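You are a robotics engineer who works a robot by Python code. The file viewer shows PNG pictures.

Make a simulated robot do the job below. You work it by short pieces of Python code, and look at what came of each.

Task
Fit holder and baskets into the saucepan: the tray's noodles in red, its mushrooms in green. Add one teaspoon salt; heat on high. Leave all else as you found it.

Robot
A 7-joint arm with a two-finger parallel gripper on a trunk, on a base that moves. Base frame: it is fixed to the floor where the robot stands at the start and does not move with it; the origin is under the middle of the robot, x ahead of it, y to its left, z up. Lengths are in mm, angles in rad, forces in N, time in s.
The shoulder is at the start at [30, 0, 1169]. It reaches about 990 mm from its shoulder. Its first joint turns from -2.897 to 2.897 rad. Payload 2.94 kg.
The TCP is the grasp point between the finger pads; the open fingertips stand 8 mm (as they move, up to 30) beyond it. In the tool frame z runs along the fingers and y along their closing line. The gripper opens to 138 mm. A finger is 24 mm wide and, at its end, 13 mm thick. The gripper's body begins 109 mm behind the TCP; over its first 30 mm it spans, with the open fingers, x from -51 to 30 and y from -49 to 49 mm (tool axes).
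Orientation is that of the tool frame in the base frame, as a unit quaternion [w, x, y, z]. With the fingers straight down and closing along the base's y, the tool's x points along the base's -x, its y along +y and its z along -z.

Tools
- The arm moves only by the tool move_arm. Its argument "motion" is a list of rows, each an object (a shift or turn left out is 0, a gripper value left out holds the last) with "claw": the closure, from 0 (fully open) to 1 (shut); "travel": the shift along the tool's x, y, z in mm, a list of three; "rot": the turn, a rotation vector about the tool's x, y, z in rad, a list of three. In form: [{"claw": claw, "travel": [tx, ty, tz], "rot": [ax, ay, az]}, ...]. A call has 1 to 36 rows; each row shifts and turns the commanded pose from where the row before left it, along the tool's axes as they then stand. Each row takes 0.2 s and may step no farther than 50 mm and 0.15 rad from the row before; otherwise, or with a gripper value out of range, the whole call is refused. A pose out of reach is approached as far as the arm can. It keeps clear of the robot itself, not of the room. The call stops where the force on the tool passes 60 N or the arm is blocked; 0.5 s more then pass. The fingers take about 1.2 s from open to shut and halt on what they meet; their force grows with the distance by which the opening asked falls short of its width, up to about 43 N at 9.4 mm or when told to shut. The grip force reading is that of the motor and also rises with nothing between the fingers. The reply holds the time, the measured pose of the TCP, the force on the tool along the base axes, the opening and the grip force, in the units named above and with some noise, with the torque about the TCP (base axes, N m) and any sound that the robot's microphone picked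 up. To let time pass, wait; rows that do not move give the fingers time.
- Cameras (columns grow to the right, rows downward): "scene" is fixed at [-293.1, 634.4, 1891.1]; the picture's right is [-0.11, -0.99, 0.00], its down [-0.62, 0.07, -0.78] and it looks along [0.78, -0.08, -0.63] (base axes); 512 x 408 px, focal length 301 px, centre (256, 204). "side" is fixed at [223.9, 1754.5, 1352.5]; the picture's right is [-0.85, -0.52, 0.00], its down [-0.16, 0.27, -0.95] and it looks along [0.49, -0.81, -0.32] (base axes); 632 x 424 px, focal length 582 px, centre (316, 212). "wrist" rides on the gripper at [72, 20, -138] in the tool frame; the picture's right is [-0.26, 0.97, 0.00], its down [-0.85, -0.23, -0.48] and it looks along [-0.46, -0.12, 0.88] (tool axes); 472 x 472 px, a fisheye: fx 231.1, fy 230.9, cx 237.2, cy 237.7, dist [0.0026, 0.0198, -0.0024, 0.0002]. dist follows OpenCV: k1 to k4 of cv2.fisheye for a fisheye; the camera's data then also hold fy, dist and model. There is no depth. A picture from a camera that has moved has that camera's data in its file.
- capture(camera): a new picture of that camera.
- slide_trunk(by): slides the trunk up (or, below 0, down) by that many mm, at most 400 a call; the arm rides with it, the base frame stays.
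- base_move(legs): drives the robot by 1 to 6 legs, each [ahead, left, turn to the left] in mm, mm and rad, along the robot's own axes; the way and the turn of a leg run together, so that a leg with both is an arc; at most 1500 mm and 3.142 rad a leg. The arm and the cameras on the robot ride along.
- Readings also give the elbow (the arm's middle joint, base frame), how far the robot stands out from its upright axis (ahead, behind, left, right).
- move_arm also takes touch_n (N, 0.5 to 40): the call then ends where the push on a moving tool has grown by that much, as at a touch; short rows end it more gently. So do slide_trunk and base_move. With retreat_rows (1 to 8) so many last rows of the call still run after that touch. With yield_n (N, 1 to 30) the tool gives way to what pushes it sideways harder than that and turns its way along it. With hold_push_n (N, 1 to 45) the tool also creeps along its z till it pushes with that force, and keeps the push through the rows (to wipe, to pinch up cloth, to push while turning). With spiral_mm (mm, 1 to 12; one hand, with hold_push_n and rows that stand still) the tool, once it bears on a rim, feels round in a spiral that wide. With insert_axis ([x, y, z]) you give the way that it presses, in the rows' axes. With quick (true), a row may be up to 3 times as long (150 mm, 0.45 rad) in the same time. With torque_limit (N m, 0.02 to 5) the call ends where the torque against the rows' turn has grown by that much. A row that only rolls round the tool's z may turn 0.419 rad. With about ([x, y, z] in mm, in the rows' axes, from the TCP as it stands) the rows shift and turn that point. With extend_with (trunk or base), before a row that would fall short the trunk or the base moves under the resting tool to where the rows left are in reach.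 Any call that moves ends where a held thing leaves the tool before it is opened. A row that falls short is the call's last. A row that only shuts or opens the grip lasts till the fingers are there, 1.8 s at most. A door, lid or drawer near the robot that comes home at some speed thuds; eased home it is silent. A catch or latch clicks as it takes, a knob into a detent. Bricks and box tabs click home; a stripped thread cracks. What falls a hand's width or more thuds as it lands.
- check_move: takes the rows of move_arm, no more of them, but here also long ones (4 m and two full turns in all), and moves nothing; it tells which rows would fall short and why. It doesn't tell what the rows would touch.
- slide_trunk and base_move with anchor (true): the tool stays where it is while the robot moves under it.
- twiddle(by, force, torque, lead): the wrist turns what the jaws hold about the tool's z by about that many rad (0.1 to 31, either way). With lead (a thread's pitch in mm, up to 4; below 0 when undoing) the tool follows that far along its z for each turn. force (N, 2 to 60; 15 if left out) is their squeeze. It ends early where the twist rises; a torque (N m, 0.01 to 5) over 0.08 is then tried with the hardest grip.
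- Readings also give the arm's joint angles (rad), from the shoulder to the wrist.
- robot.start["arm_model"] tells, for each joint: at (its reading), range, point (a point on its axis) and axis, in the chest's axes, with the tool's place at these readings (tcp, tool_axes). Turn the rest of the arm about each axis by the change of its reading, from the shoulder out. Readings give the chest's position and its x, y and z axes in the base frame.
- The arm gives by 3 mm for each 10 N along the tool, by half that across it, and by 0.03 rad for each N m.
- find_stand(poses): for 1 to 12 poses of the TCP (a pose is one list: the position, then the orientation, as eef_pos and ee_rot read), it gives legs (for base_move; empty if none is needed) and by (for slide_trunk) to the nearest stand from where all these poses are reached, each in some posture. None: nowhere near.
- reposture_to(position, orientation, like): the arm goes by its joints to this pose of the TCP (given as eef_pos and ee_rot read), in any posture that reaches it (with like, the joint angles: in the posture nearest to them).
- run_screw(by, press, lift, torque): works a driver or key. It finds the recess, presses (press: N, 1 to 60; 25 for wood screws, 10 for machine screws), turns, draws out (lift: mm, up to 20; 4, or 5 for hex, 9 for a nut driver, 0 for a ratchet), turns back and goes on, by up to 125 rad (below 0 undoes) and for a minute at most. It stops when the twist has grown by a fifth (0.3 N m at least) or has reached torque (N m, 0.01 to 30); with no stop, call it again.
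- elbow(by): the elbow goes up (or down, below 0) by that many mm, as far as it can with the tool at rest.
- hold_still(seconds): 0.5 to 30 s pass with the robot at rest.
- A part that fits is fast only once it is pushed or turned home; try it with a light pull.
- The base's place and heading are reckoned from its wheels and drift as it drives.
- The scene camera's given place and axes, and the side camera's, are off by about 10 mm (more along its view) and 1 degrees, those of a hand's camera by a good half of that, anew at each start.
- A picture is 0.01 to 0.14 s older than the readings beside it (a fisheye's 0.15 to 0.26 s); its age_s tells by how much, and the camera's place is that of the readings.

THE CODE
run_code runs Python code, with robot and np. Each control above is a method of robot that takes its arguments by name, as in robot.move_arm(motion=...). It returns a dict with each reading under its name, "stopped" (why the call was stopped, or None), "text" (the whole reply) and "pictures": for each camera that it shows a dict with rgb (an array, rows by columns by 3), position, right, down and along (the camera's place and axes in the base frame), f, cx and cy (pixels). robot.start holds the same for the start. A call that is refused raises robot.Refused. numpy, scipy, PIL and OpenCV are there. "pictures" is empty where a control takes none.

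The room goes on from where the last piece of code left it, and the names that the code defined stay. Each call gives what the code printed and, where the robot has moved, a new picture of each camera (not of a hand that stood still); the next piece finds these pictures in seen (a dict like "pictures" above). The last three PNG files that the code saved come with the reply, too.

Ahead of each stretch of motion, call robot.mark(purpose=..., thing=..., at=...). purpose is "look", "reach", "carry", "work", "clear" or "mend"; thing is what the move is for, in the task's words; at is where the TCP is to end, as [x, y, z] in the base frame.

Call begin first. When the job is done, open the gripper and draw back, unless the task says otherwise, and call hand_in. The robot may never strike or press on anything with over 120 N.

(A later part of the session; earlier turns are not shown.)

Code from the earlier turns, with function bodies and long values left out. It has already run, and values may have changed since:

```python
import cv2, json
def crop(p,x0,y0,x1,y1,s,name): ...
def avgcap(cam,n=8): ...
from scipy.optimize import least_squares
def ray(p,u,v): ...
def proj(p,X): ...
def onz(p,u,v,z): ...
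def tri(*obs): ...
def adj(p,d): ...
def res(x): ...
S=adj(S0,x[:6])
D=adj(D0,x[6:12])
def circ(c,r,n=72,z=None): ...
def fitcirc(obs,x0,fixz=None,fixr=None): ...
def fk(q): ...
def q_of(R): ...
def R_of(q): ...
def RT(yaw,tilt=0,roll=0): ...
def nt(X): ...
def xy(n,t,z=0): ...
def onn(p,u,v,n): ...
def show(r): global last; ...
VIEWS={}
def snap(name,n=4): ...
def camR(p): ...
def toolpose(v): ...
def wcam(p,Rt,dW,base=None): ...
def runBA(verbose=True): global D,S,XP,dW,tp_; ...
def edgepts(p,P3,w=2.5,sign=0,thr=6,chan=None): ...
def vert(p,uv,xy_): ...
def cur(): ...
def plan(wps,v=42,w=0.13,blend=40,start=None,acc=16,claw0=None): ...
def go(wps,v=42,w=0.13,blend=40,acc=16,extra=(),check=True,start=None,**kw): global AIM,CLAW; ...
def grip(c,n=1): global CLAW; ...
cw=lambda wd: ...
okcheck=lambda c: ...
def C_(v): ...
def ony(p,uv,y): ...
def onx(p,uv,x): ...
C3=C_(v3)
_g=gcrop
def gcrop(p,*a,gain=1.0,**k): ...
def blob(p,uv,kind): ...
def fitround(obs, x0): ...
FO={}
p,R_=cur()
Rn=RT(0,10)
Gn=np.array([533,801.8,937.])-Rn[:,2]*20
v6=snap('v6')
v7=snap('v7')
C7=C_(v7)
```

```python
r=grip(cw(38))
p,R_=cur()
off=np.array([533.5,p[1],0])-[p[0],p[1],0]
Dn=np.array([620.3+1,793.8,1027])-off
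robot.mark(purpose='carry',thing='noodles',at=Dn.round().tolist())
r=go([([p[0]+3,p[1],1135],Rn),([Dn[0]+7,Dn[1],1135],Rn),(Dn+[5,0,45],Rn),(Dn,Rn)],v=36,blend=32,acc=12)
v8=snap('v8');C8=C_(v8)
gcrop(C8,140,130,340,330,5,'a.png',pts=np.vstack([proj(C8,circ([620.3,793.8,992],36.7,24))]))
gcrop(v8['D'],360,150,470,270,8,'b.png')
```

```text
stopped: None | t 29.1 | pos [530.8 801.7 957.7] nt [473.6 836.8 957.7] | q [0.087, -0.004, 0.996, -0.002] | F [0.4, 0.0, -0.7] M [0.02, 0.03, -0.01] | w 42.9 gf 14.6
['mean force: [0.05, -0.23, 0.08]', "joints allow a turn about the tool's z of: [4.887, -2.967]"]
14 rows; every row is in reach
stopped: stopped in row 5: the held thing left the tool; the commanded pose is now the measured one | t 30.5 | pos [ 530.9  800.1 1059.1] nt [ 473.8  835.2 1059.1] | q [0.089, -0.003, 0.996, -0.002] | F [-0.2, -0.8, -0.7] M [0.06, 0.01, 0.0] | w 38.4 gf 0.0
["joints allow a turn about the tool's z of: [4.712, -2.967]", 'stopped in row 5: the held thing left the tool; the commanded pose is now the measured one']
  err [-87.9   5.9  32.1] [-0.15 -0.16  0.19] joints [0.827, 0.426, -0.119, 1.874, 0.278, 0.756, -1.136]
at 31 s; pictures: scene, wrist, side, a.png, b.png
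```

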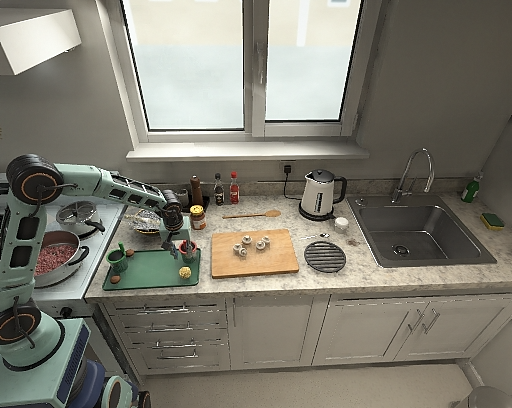

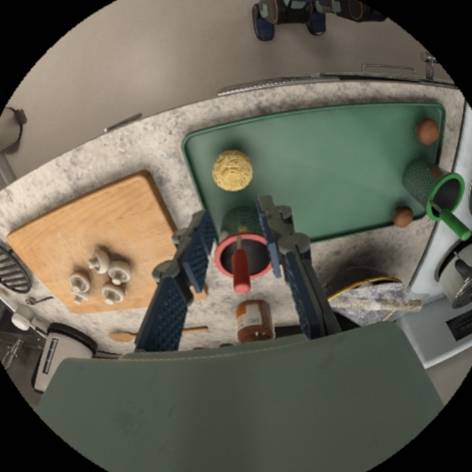

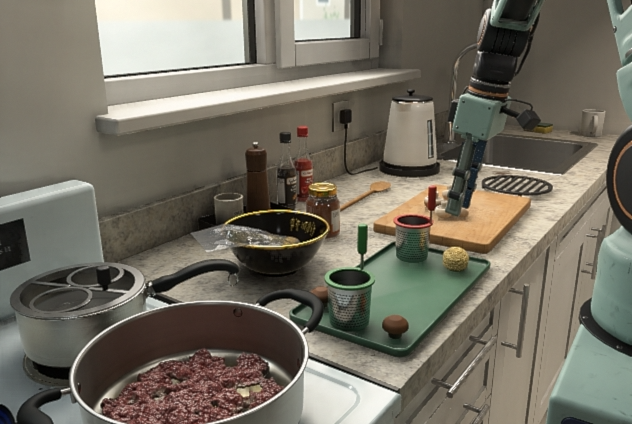

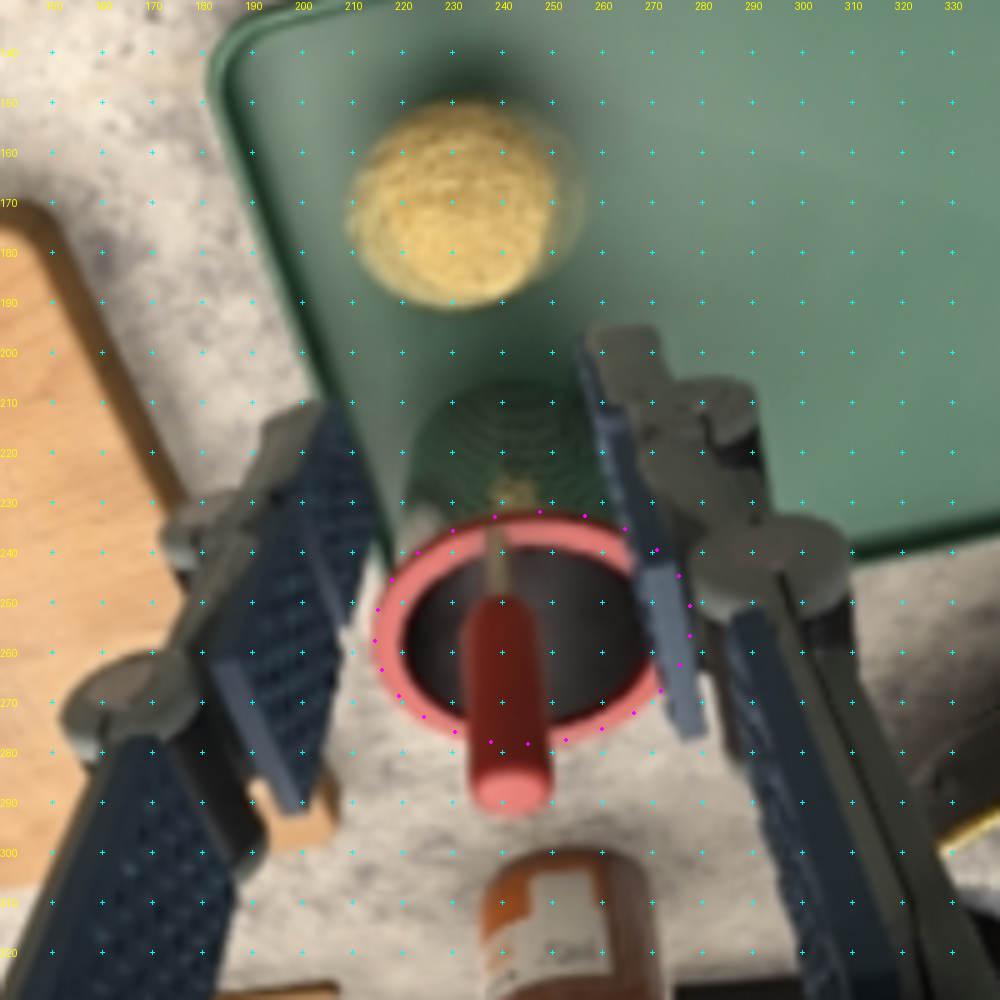

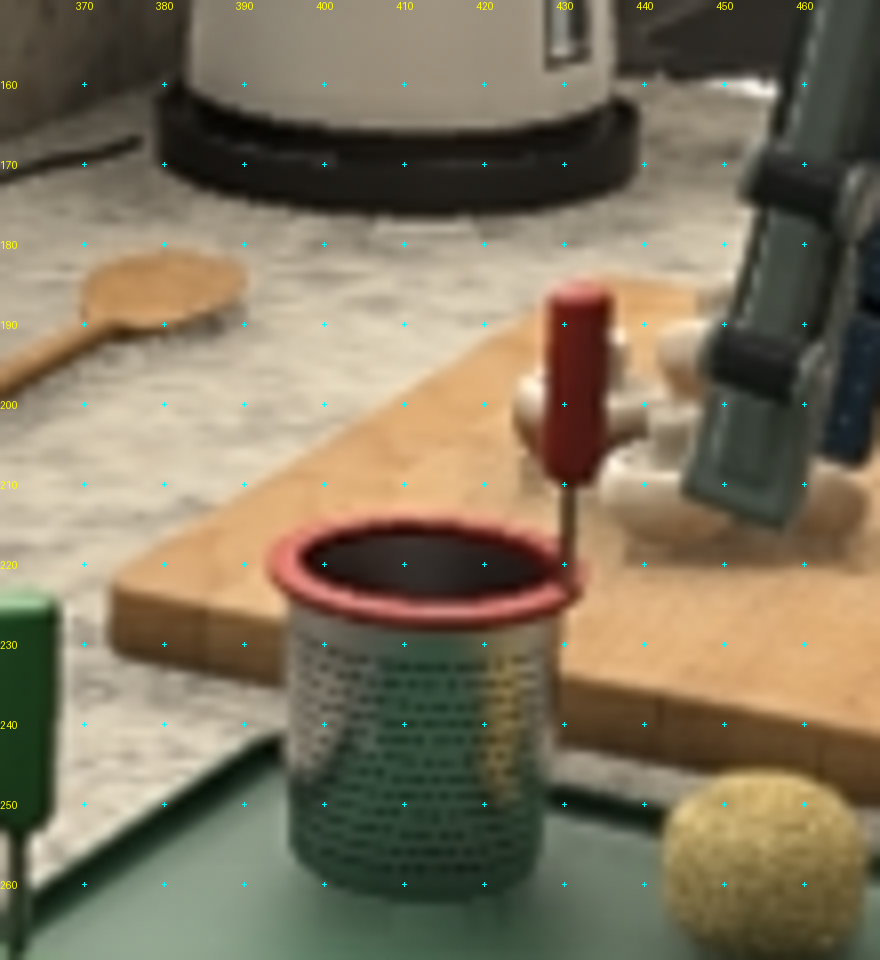

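```python
for i in range(4):
    w=robot.capture(camera='wrist')['pictures']['wrist']; b=blob(w,(232,170),'n'); print(b.min(0),b.max(0),w['age_s'])
v8=snap('v8');C8=C_(v8)
b=blob(C8,(232,170),'n')
Dq=dict(D);Dq['rgb']=v8['D']['rgb'];Sq=dict(S);Sq['rgb']=v8['S']['rgb']
bD=blob(Dq,(455,258),'n');bS=blob(Sq,(185,272),'n');print(bD.min(0),bD.max(0),len(bD))
bD=bD[np.linalg.norm(bD-[455.5,258.5],axis=1)<14.5]
print(fitround([(C8,b),(Dq,bD),(Sq,bS)],[533,802,936,3,19]))
gcrop(Dq,430,235,480,280,18,'a.png',step=5,pts=proj(D,[[533,802,z] for z in (915,925,935,945,955)]))
gcrop(C8,200,140,265,200,14,'b.png',step=5)
print(last['text'])
```

```text
[212.6 148.4] [253.1 189.9] 0.164
[212.6 148.4] [253.1 189.9] 0.164
[212.6 148.4] [253.1 189.9] 0.164
[212.6 148.6] [253.1 189.9] 0.164
[-0.4 -0.4] [631.4 423.4] 1523
(array([534.1, 802.2, 937.8,  -0. ,  23.4]), np.float64(46.7), np.float64(0.94))
clock: 30.5
eef_pos: [530.9, 800.1, 1059.1]
ee_rot: [0.089, -0.003, 0.996, -0.002]
force: [-0.2, -0.8, -0.7]
moment: [0.06, 0.01, 0.0]
width: 38.4
grasp_force: 0.0
joint angles: [0.827, 0.426, -0.119, 1.874, 0.278, 0.756, -1.136]
elbow: [322.0, 1037.9, 1532.5]
joints allow a turn about the tool's z of: [4.712, -2.967]
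trunk travel left (down, up): [-440.0, 14.0]
robot x, y, heading: [174.5, 1170.3, 0.0]
stands out: [386.0, 283.0, 283.0, 422.0]
chest position: [176.1, 1171.8, 1219.9]
chest axes: [[1.0, -0.0031, -0.0002], [0.0031, 1.0, 0.0002], [0.0002, -0.0002, 1.0]]
stopped in row 5: the held thing left the tool; the commanded pose is now the measured one
at 33 s; pictures: a.png, b.png
```

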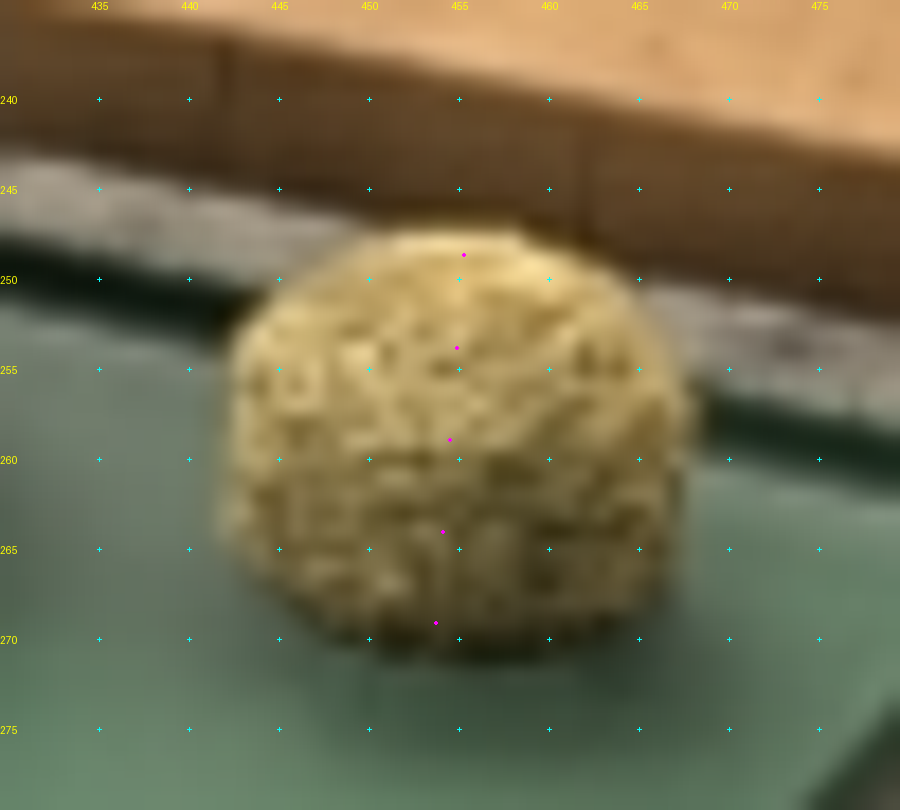

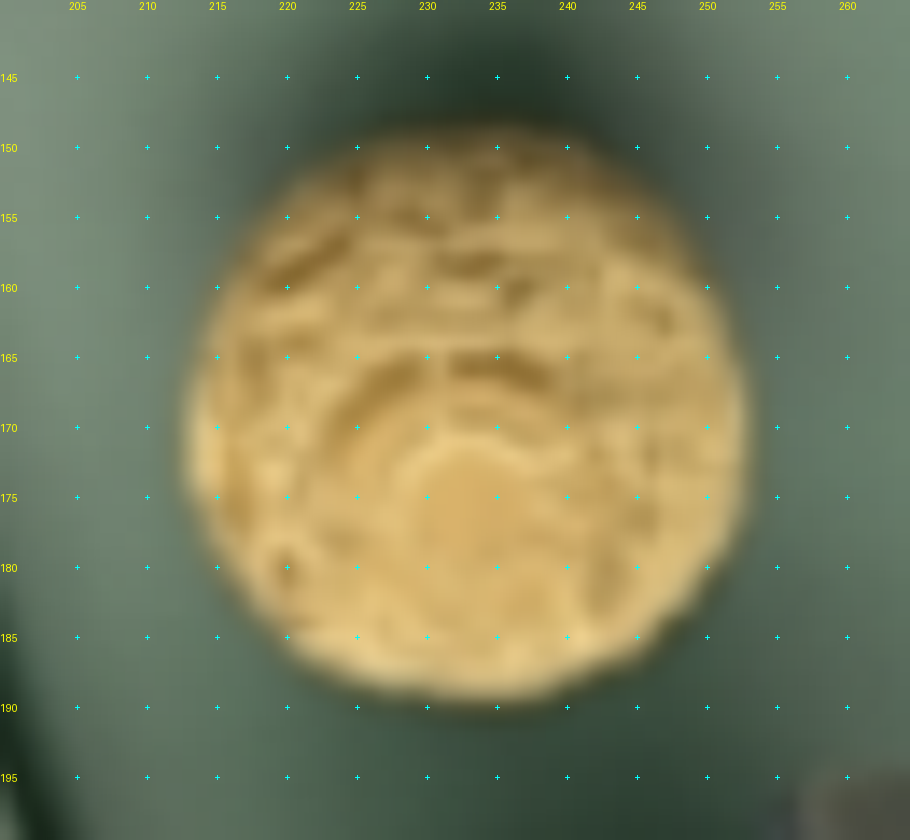

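```python
Gn=np.array([533.7,802,936.])-Rn[:,2]*14.5
robot.mark(purpose='mend',thing='noodles',at=Gn.round().tolist())
r=go([(Gn+[-2,0,55],Rn,cw(62)),(Gn,Rn,cw(60))],v=32,acc=14,extra=[{'claw':cw(35.5)}])
v9=snap('v9');C9=C_(v9)
gcrop(C9,140,150,340,330,6,'a.png',pts=np.vstack([proj(C9,circ([533.7,802,936],22.7,24))]))
gcrop(v9['D'],410,200,500,290,10,'b.png')
```

```text
7 rows; every row is in reach
stopped: None | t 34.7 | pos [528.9 801.2 950.9] nt [471.7 836.1 950.9] | q [0.088, 0.002, 0.996, 0.0] | F [-0.1, 1.2, 4.9] M [-0.01, 0.06, 0.01] | w 42.2 gf 24.6
["joints allow a turn about the tool's z of: [4.887, -2.967]"]
  err [-2.  -1.1  1.1] [ 0.08 -0.07 -0.29] joints [0.885, 0.63, -0.052, 1.922, 0.356, 0.511, -1.229]
at 35 s; pictures: scene, wrist, side, a.png, b.png
```

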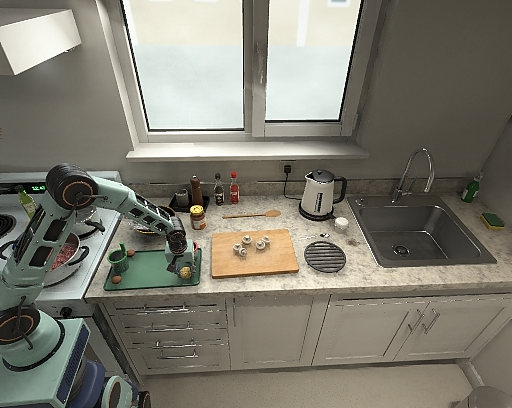

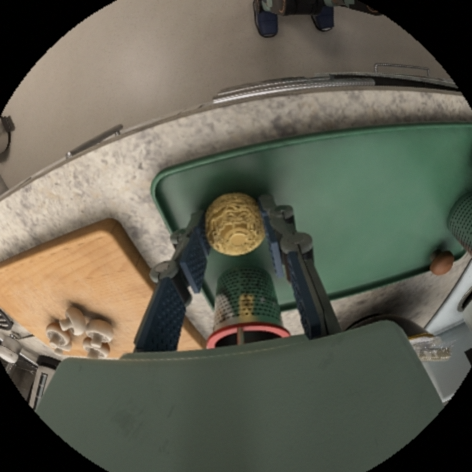

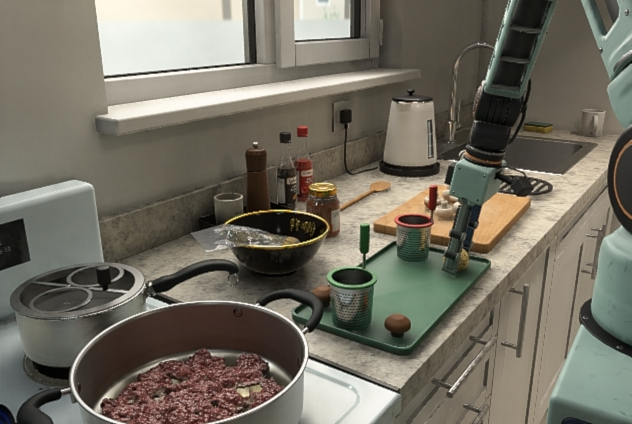

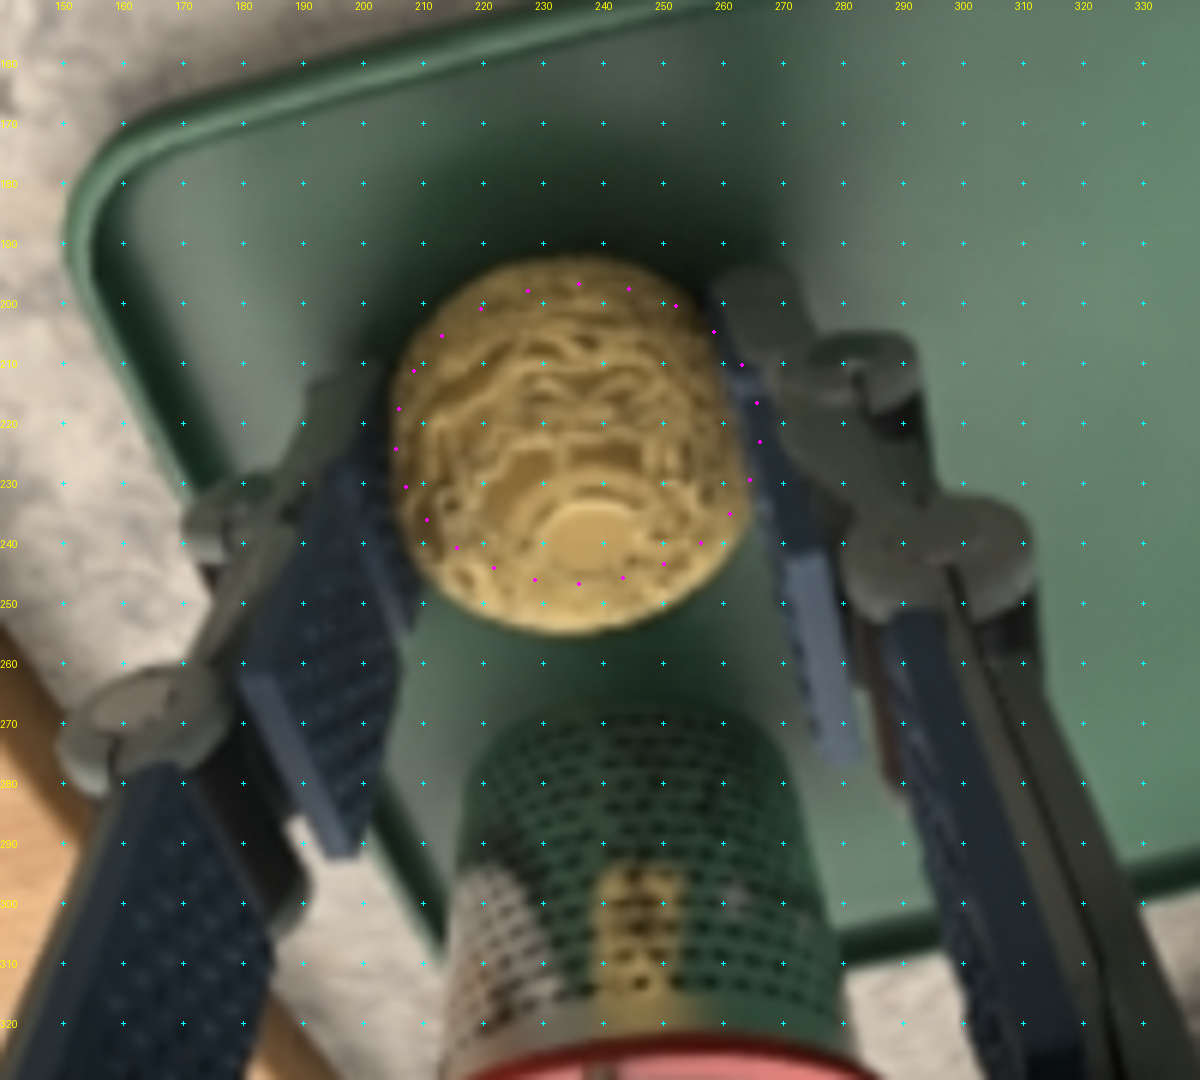

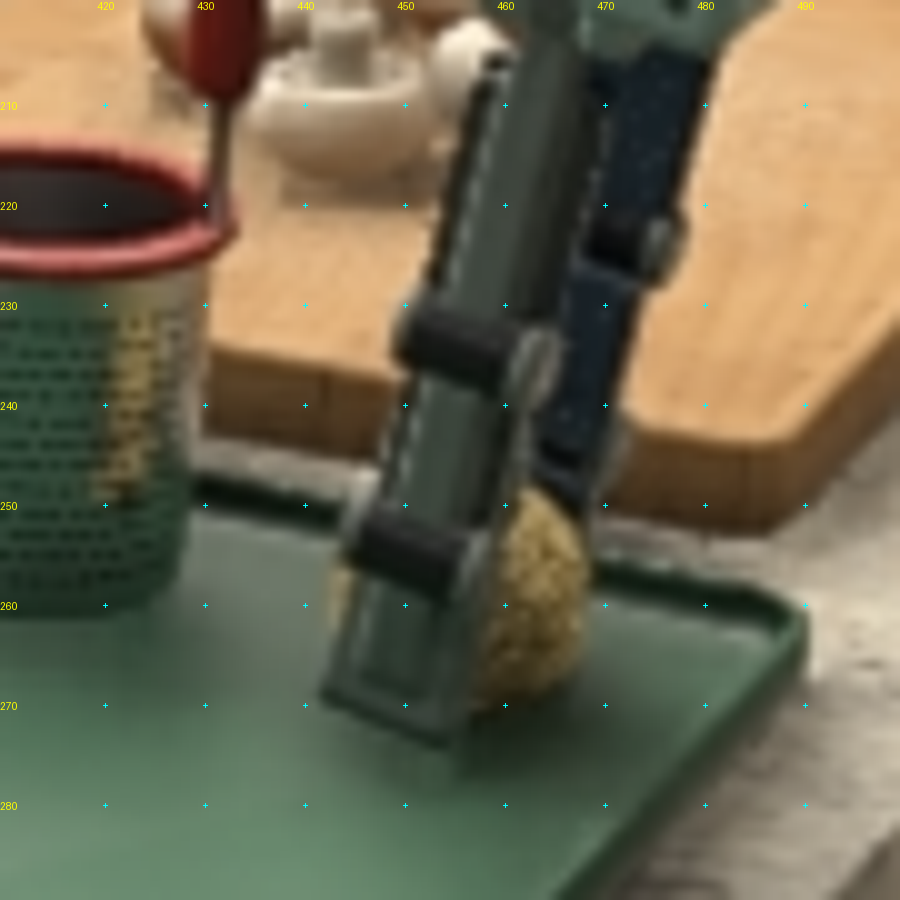

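```python
def FD(v): q=dict(D);q['rgb']=v['D']['rgb'];return q
def FS(v): q=dict(S);q['rgb']=v['S']['rgb'];return q
def rim(v,c,chan,r=36.7,cams='WDS'):
    obs=[]
    for it in range(2):
        obs=[(p,edgepts(p,circ(c,r,90),4 if it==0 else 2.5,-1,chan=chan,thr=12)) for k,p in (('W',C_(v)),('D',FD(v)),('S',FS(v))) if k in cams]
        obs=[o for o in obs if len(o[1])]
        f=fitcirc(obs,[*c[:3],r],fixr=r);c=f[0][:3]
    return f,[len(o[1]) for o in obs]
print(rim(v7,[620,794,991],[2,-1,-1]),rim(v8,[620,794,991],[2,-1,-1]))
f9=rim(v9,[620,789,991],[2,-1,-1]);print(f9)
gcrop(C9,190,300,310,360,9,'a.png',pts=proj(C9,circ(f9[0][0],36.7,36)))
```

```text
((array([621.3, 791.9, 988.9,  36.7]), np.float64(0.7835999229363776)), [59, 57, 32]) ((array([622.2, 792.4, 990.2,  36.7]), np.float64(0.8226228188159665)), [66, 58, 78])
((array([622.2, 787.5, 988.5,  36.7]), np.float64(0.766882748529634)), [47, 56, 31])
at 35 s; pictures: a.png
```

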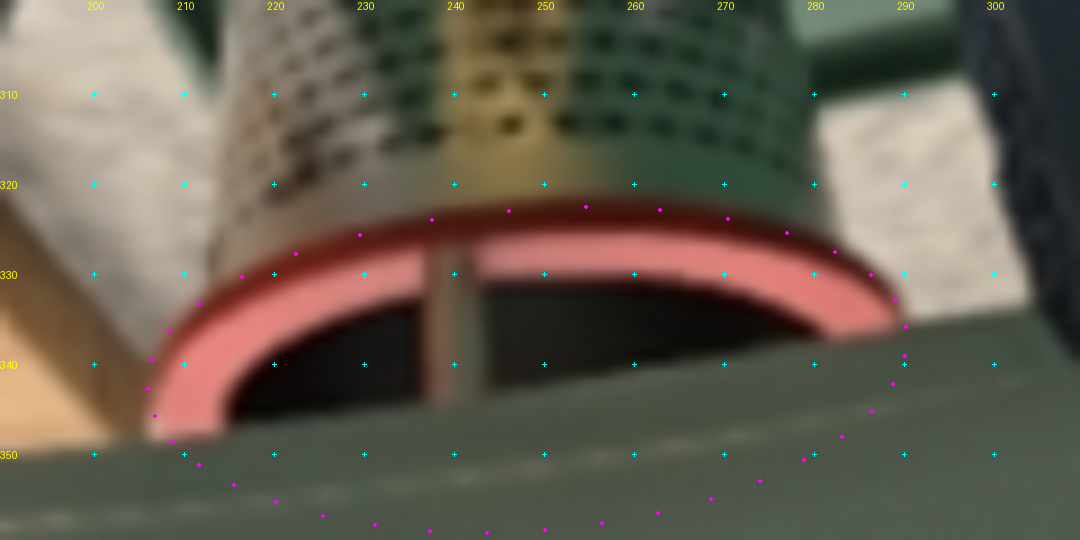

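```python
p,R_=cur()
RB=np.array([621.7,788,991.])
Dn=np.array([RB[0]+0.5-5,RB[1],1027])
robot.mark(purpose='carry',thing='noodles',at=Dn.round().tolist())
r=go([([p[0]+3,p[1],1122],Rn),([Dn[0]+7,Dn[1],1122],Rn),(Dn+[5,0,40],Rn),(Dn,Rn)],v=32,blend=30,acc=8)
v10=snap('v10');C10=C_(v10)
gcrop(C10,140,130,340,330,5,'a.png',pts=np.vstack([proj(C10,circ(RB,36.7,24))]))
gcrop(v10['D'],360,150,470,270,8,'b.png')
```

```text
15 rows; every row is in reach
stopped: None | t 38.5 | pos [ 618.1  789.3 1024.3] nt [ 561.5  830.5 1024.3] | q [0.087, -0.003, 0.996, -0.001] | F [-0.2, -1.0, -0.5] M [0.01, -0.01, -0.05] | w 42.2 gf 24.3
["joints allow a turn about the tool's z of: [4.538, -2.967]"]
  err [ 1.1  0.8 -1.9] [-0.03  0.03  0.25] joints [0.744, 0.63, -0.082, 1.637, 0.251, 0.771, -0.988]
at 38 s; pictures: scene, wrist, side, a.png, b.png
```

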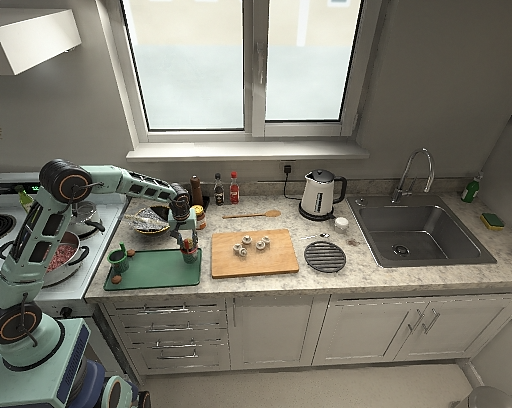

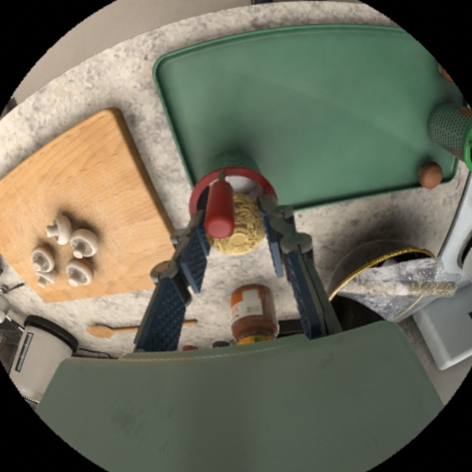

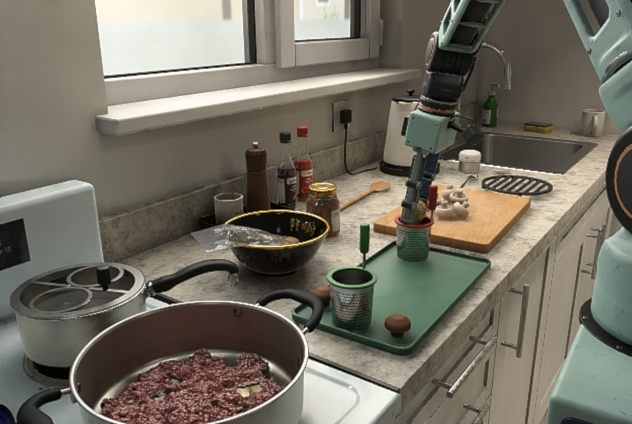

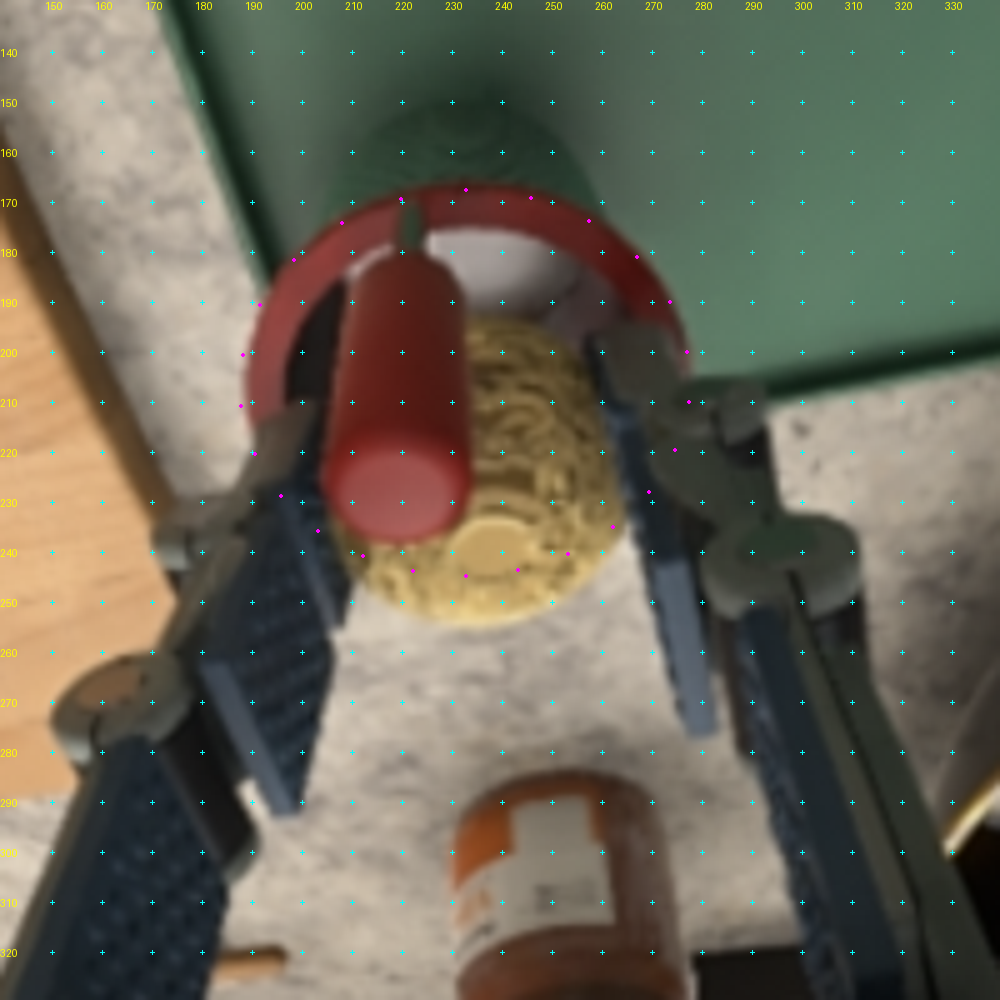

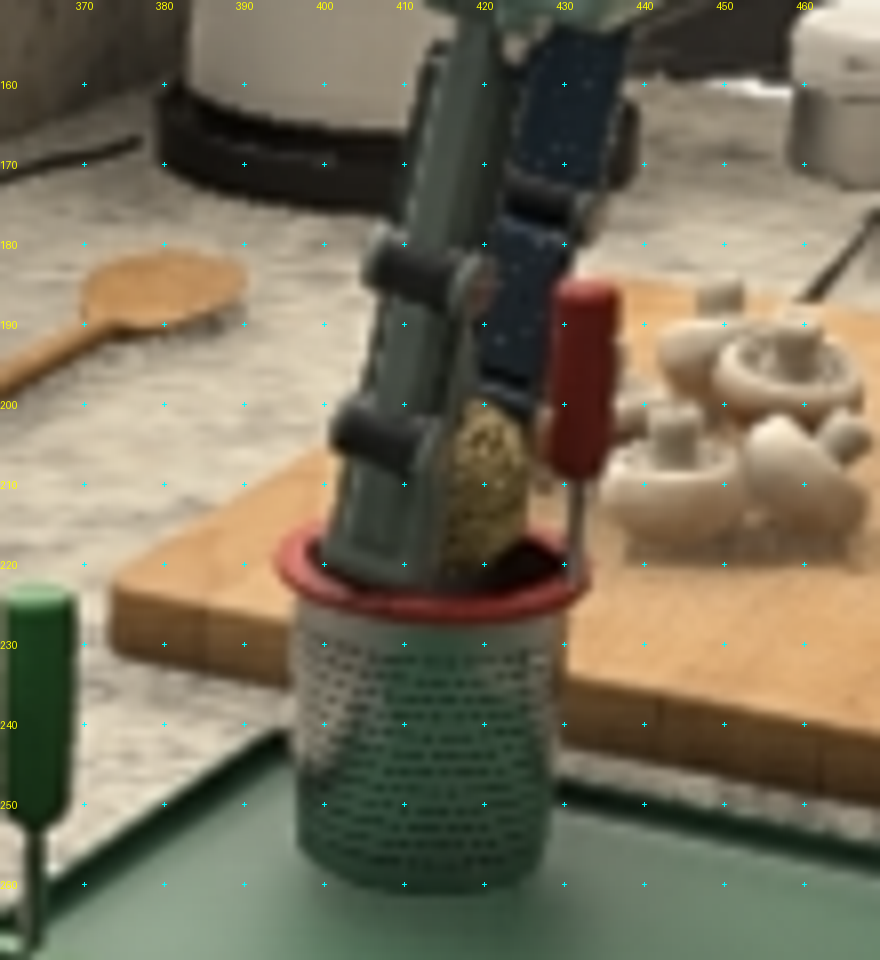

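```python
rt=tri((C10,218.8,228.3),(D,432.9,185.3));print(rt, onz(C10,221.3,176,991))
robot.mark(purpose='clear',thing='noodles',at=Dn.round().tolist())
r=grip(cw(52),2)
w=robot.capture(camera='wrist')['pictures']['wrist'];gcrop(w,140,130,340,330,4,'a.png')
```

```text
(array([ 587.6,  789. , 1061.7]), array([0.1, 0.1])) [590.5 787.6 991. ]
stopped: None | t 39.2 | pos [ 618.1  789.2 1024.2] nt [ 561.5  830.4 1024.2] | q [0.086, -0.003, 0.996, 0.0] | F [-1.0, 0.2, 0.3] M [0.03, -0.02, -0.04] | w 51.2 gf 0.1
['mean force: [0.01, 0.03, 0.16]', "joints allow a turn about the tool's z of: [4.538, -2.967]"]
at 39 s; pictures: scene, wrist, side, a.png
```

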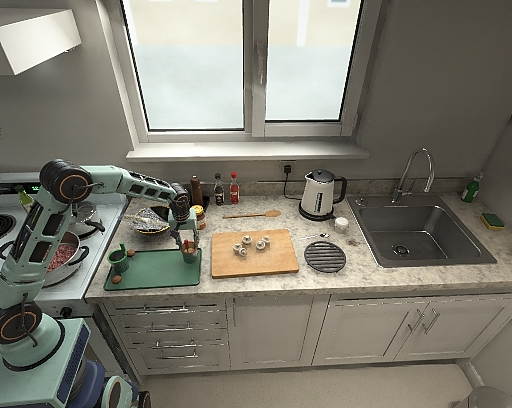

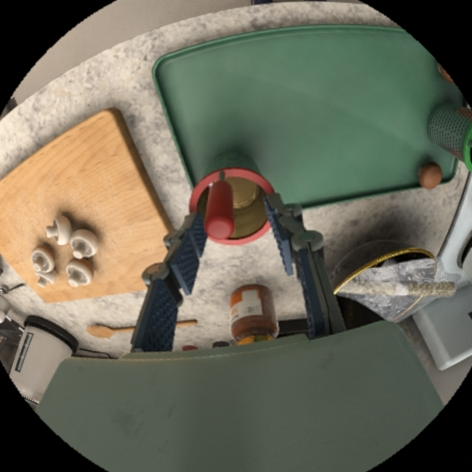

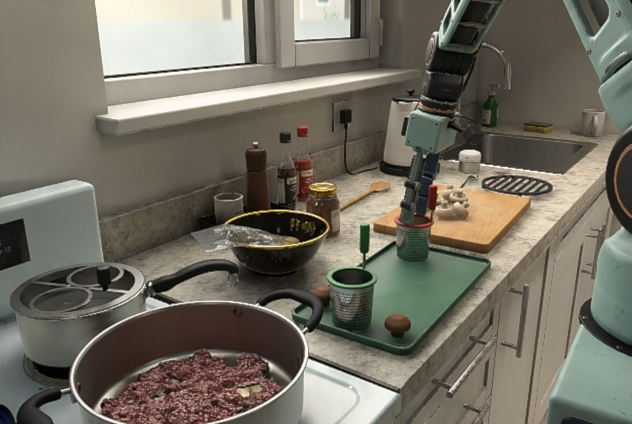

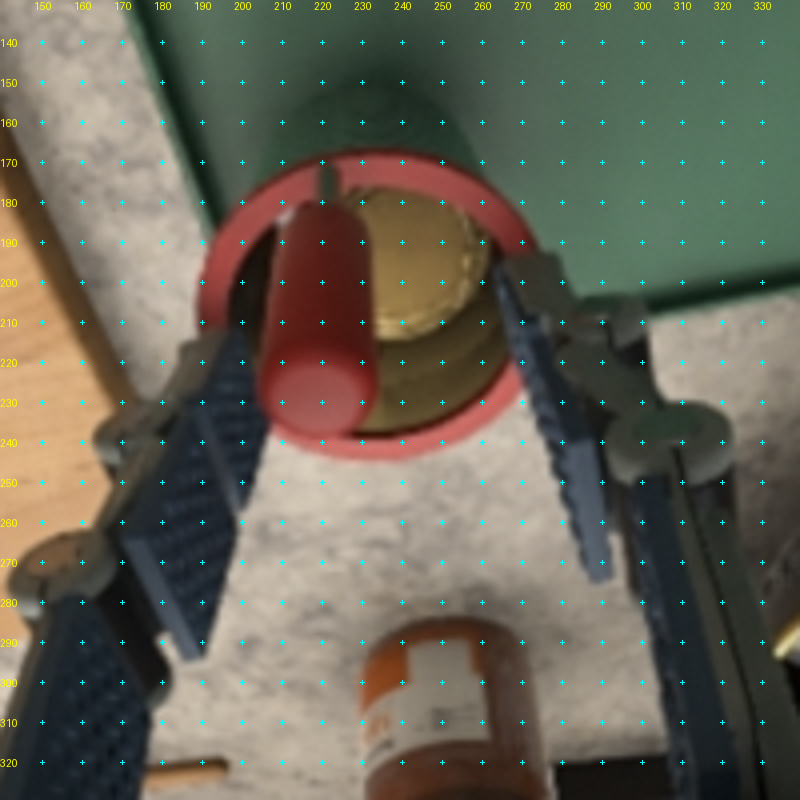

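```python
v11=snap('v11');C11=C_(v11)
e=edgepts(C11,circ(RB,29.5,60),3,1,chan=[2,-1,-1],thr=20);print(fitcirc([(C11,e)],[*RB,29.5],fixz=991.5))
Rr=RT(30,10)
Gr=np.array([587.8,789,1040.])-Rr[:,2]*14
robot.mark(purpose='reach',thing='red basket',at=Gr.round().tolist())
p,R_=cur()
r=go([(p+[-6,0,14],RT(5,10),cw(52)),(Gr,Rr,cw(36))],v=20,w=0.13,acc=12,extra=[{'claw':1.0}])
v12=snap('v12');C12=C_(v12)
gcrop(C12,140,130,340,330,5,'a.png',pts=np.vstack([proj(C12,circ(RB,36.7,24))]))
gcrop(v12['D'],360,150,470,270,8,'b.png')
```

```text
(array([621.8, 788.5, 991. ,  30. ]), np.float64(0.26651357196359854))
7 rows; every row is in reach
stopped: None | t 42.1 | pos [ 586.4  788.4 1054.4] nt [ 530.   827.4 1054.4] | q [0.083, -0.26, 0.962, 0.02] | F [-0.8, 0.2, 0.4] M [0.01, 0.02, -0.01] | w 14.6 gf 42.1
["joints allow a turn about the tool's z of: [5.061, -2.269]"]
  err [0.7 0.3 0.5] [-0.29  0.15  0.2 ] joints [0.904, 0.588, 0.049, 1.611, 0.176, 0.918, -1.501]
at 42 s; pictures: scene, wrist, side, a.png, b.png
```

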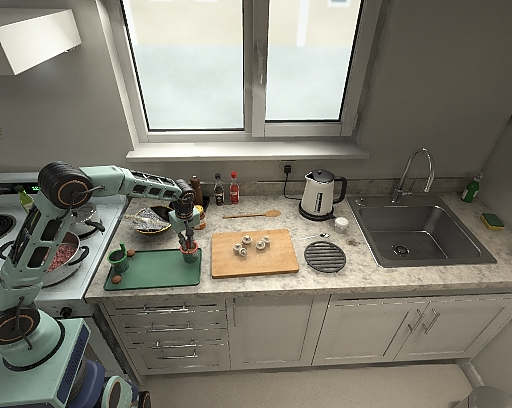

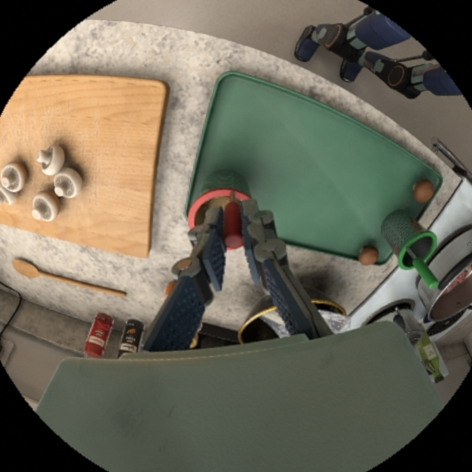

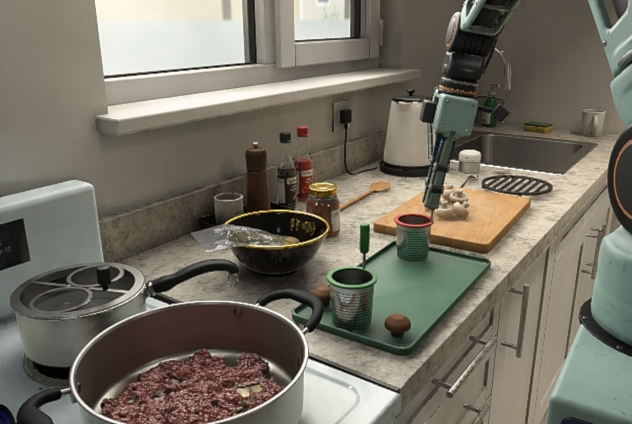

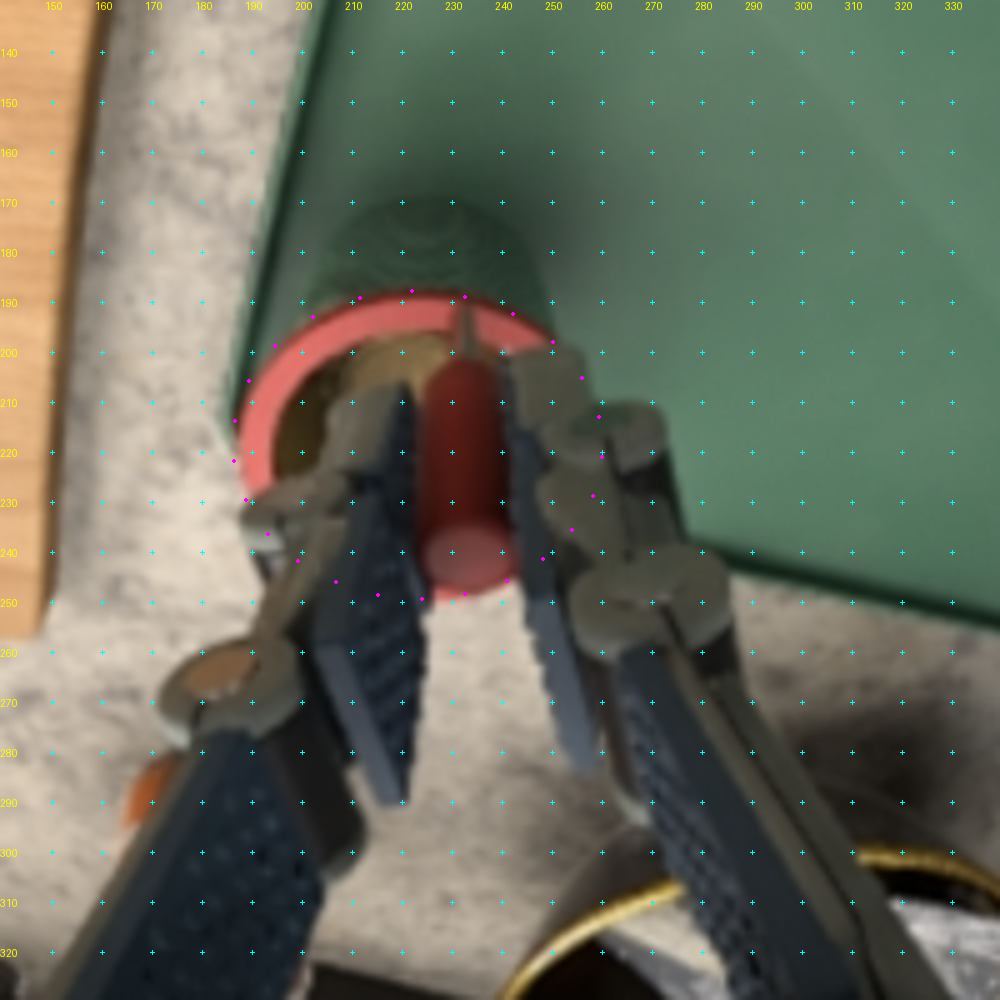

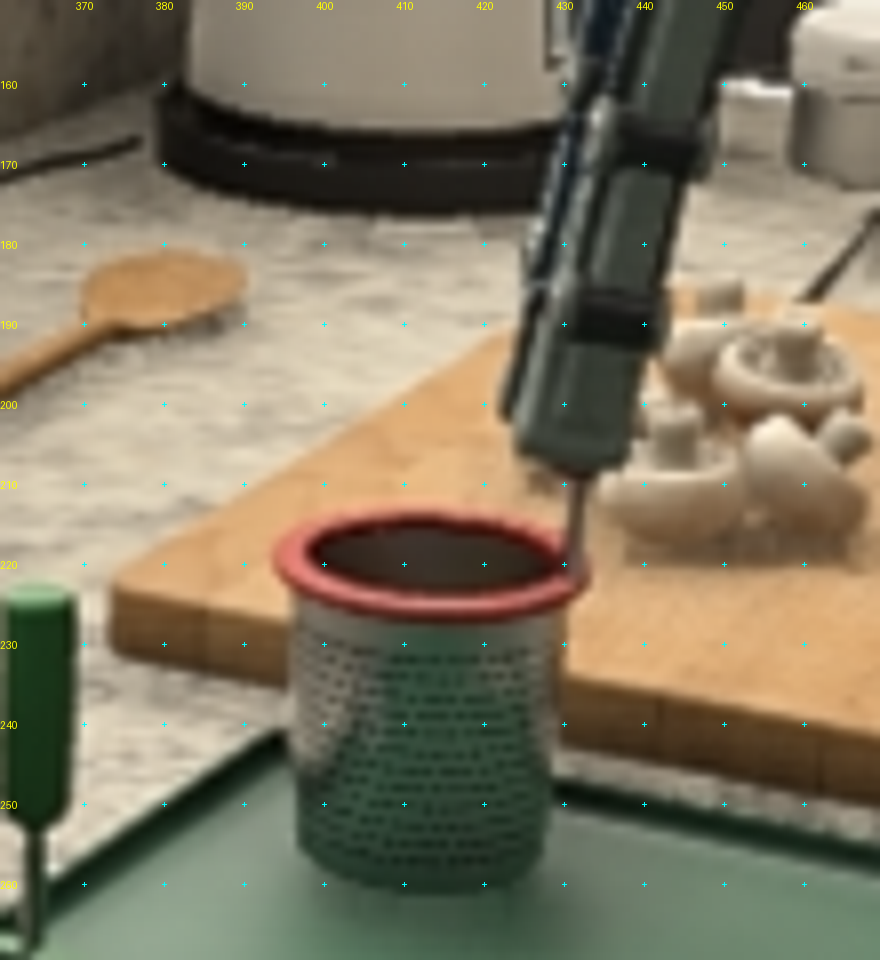

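```python
C6=C_(v6)
LD=[(33,304.5),(40,297),(55,290.5),(72,287.8),(84,289.5),(88,294),(82,301),(68,308),(50,311),(37,309)]
LW=[(270,209.5),(290,206),(305,209),(316,219),(318,230),(314,242),(303,253),(293,259)]
RDp=[(70.5,279.5),(78,271.5),(90,267),(115,266.5),(120,271),(115,277.5),(95,283.3),(80,284)]
RW=[(171.5,248),(176,237),(187,229),(200,225),(239,250),(236,263),(225,273)]
ringL=fitcirc([(D,LD),(C6,LW)],[871,1354,1003,33]);ringR=fitcirc([(D,RDp),(C6,RW)],[897,1283,1003,33]);print(ringL,ringR)
p12,R12=toolpose(v12)
rc_t=R12.T@(np.array([622,788.7,991])-p12)
Rr2=RT(-10,10)
Pr=np.array([ringL[0][0],ringL[0][1],1003+4])-Rr2@rc_t;print(Pr)
robot.mark(purpose='carry',thing='red basket',at=Pr.round().tolist())
r=go([(p12+[5,5,95],Rr),([700,1020,1198],RT(12,10)),(Pr+[0,0,128],Rr2),(Pr+[0,0,82],Rr2)],v=40,blend=45,acc=10)
v13=snap('v13');C13=C_(v13)
p,R_=toolpose(v13)
gcrop(C13,140,120,340,300,6,'a.png',pts=np.vstack([proj(C13,circ(p+R_@rc_t,36.7,24)),proj(C13,circ(ringL[0],ringL[0][3],24)),proj(C13,circ(ringR[0],ringR[0][3],24))]))
gcrop(v13['D'],0,180,180,340,7,'b.png',pts=np.vstack([proj(D,circ(p+R_@rc_t,36.7,24)),proj(D,circ(p+R_@rc_t-[0,0,66],29.7,24))]))
```

```text
(array([ 871.4, 1355.9, 1002.2,   32.7]), np.float64(0.5800230615091638)) (array([ 897.1, 1283.2, 1002.7,   32.9]), np.float64(0.6458022852253649))
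[ 843.6 1378.3 1070.2]
24 rows; every row is in reach
stopped: None | t 47.3 | pos [ 845.2 1378.6 1153.5] nt [ 747.  1434.2 1153.5] | q [0.091, 0.087, 0.992, -0.005] | F [0.5, 0.0, -1.1] M [0.04, 0.06, -0.03] | w 14.6 gf 42.7
["joints allow a turn about the tool's z of: [2.618, -3.84]"]
  err [ 1.5 -0.7  1.2] [ 0.31 -0.42 -0.09] joints [-0.307, 0.784, 0.084, 0.97, -0.157, 1.232, 0.576]
at 47 s; pictures: scene, wrist, side, a.png, b.png
```

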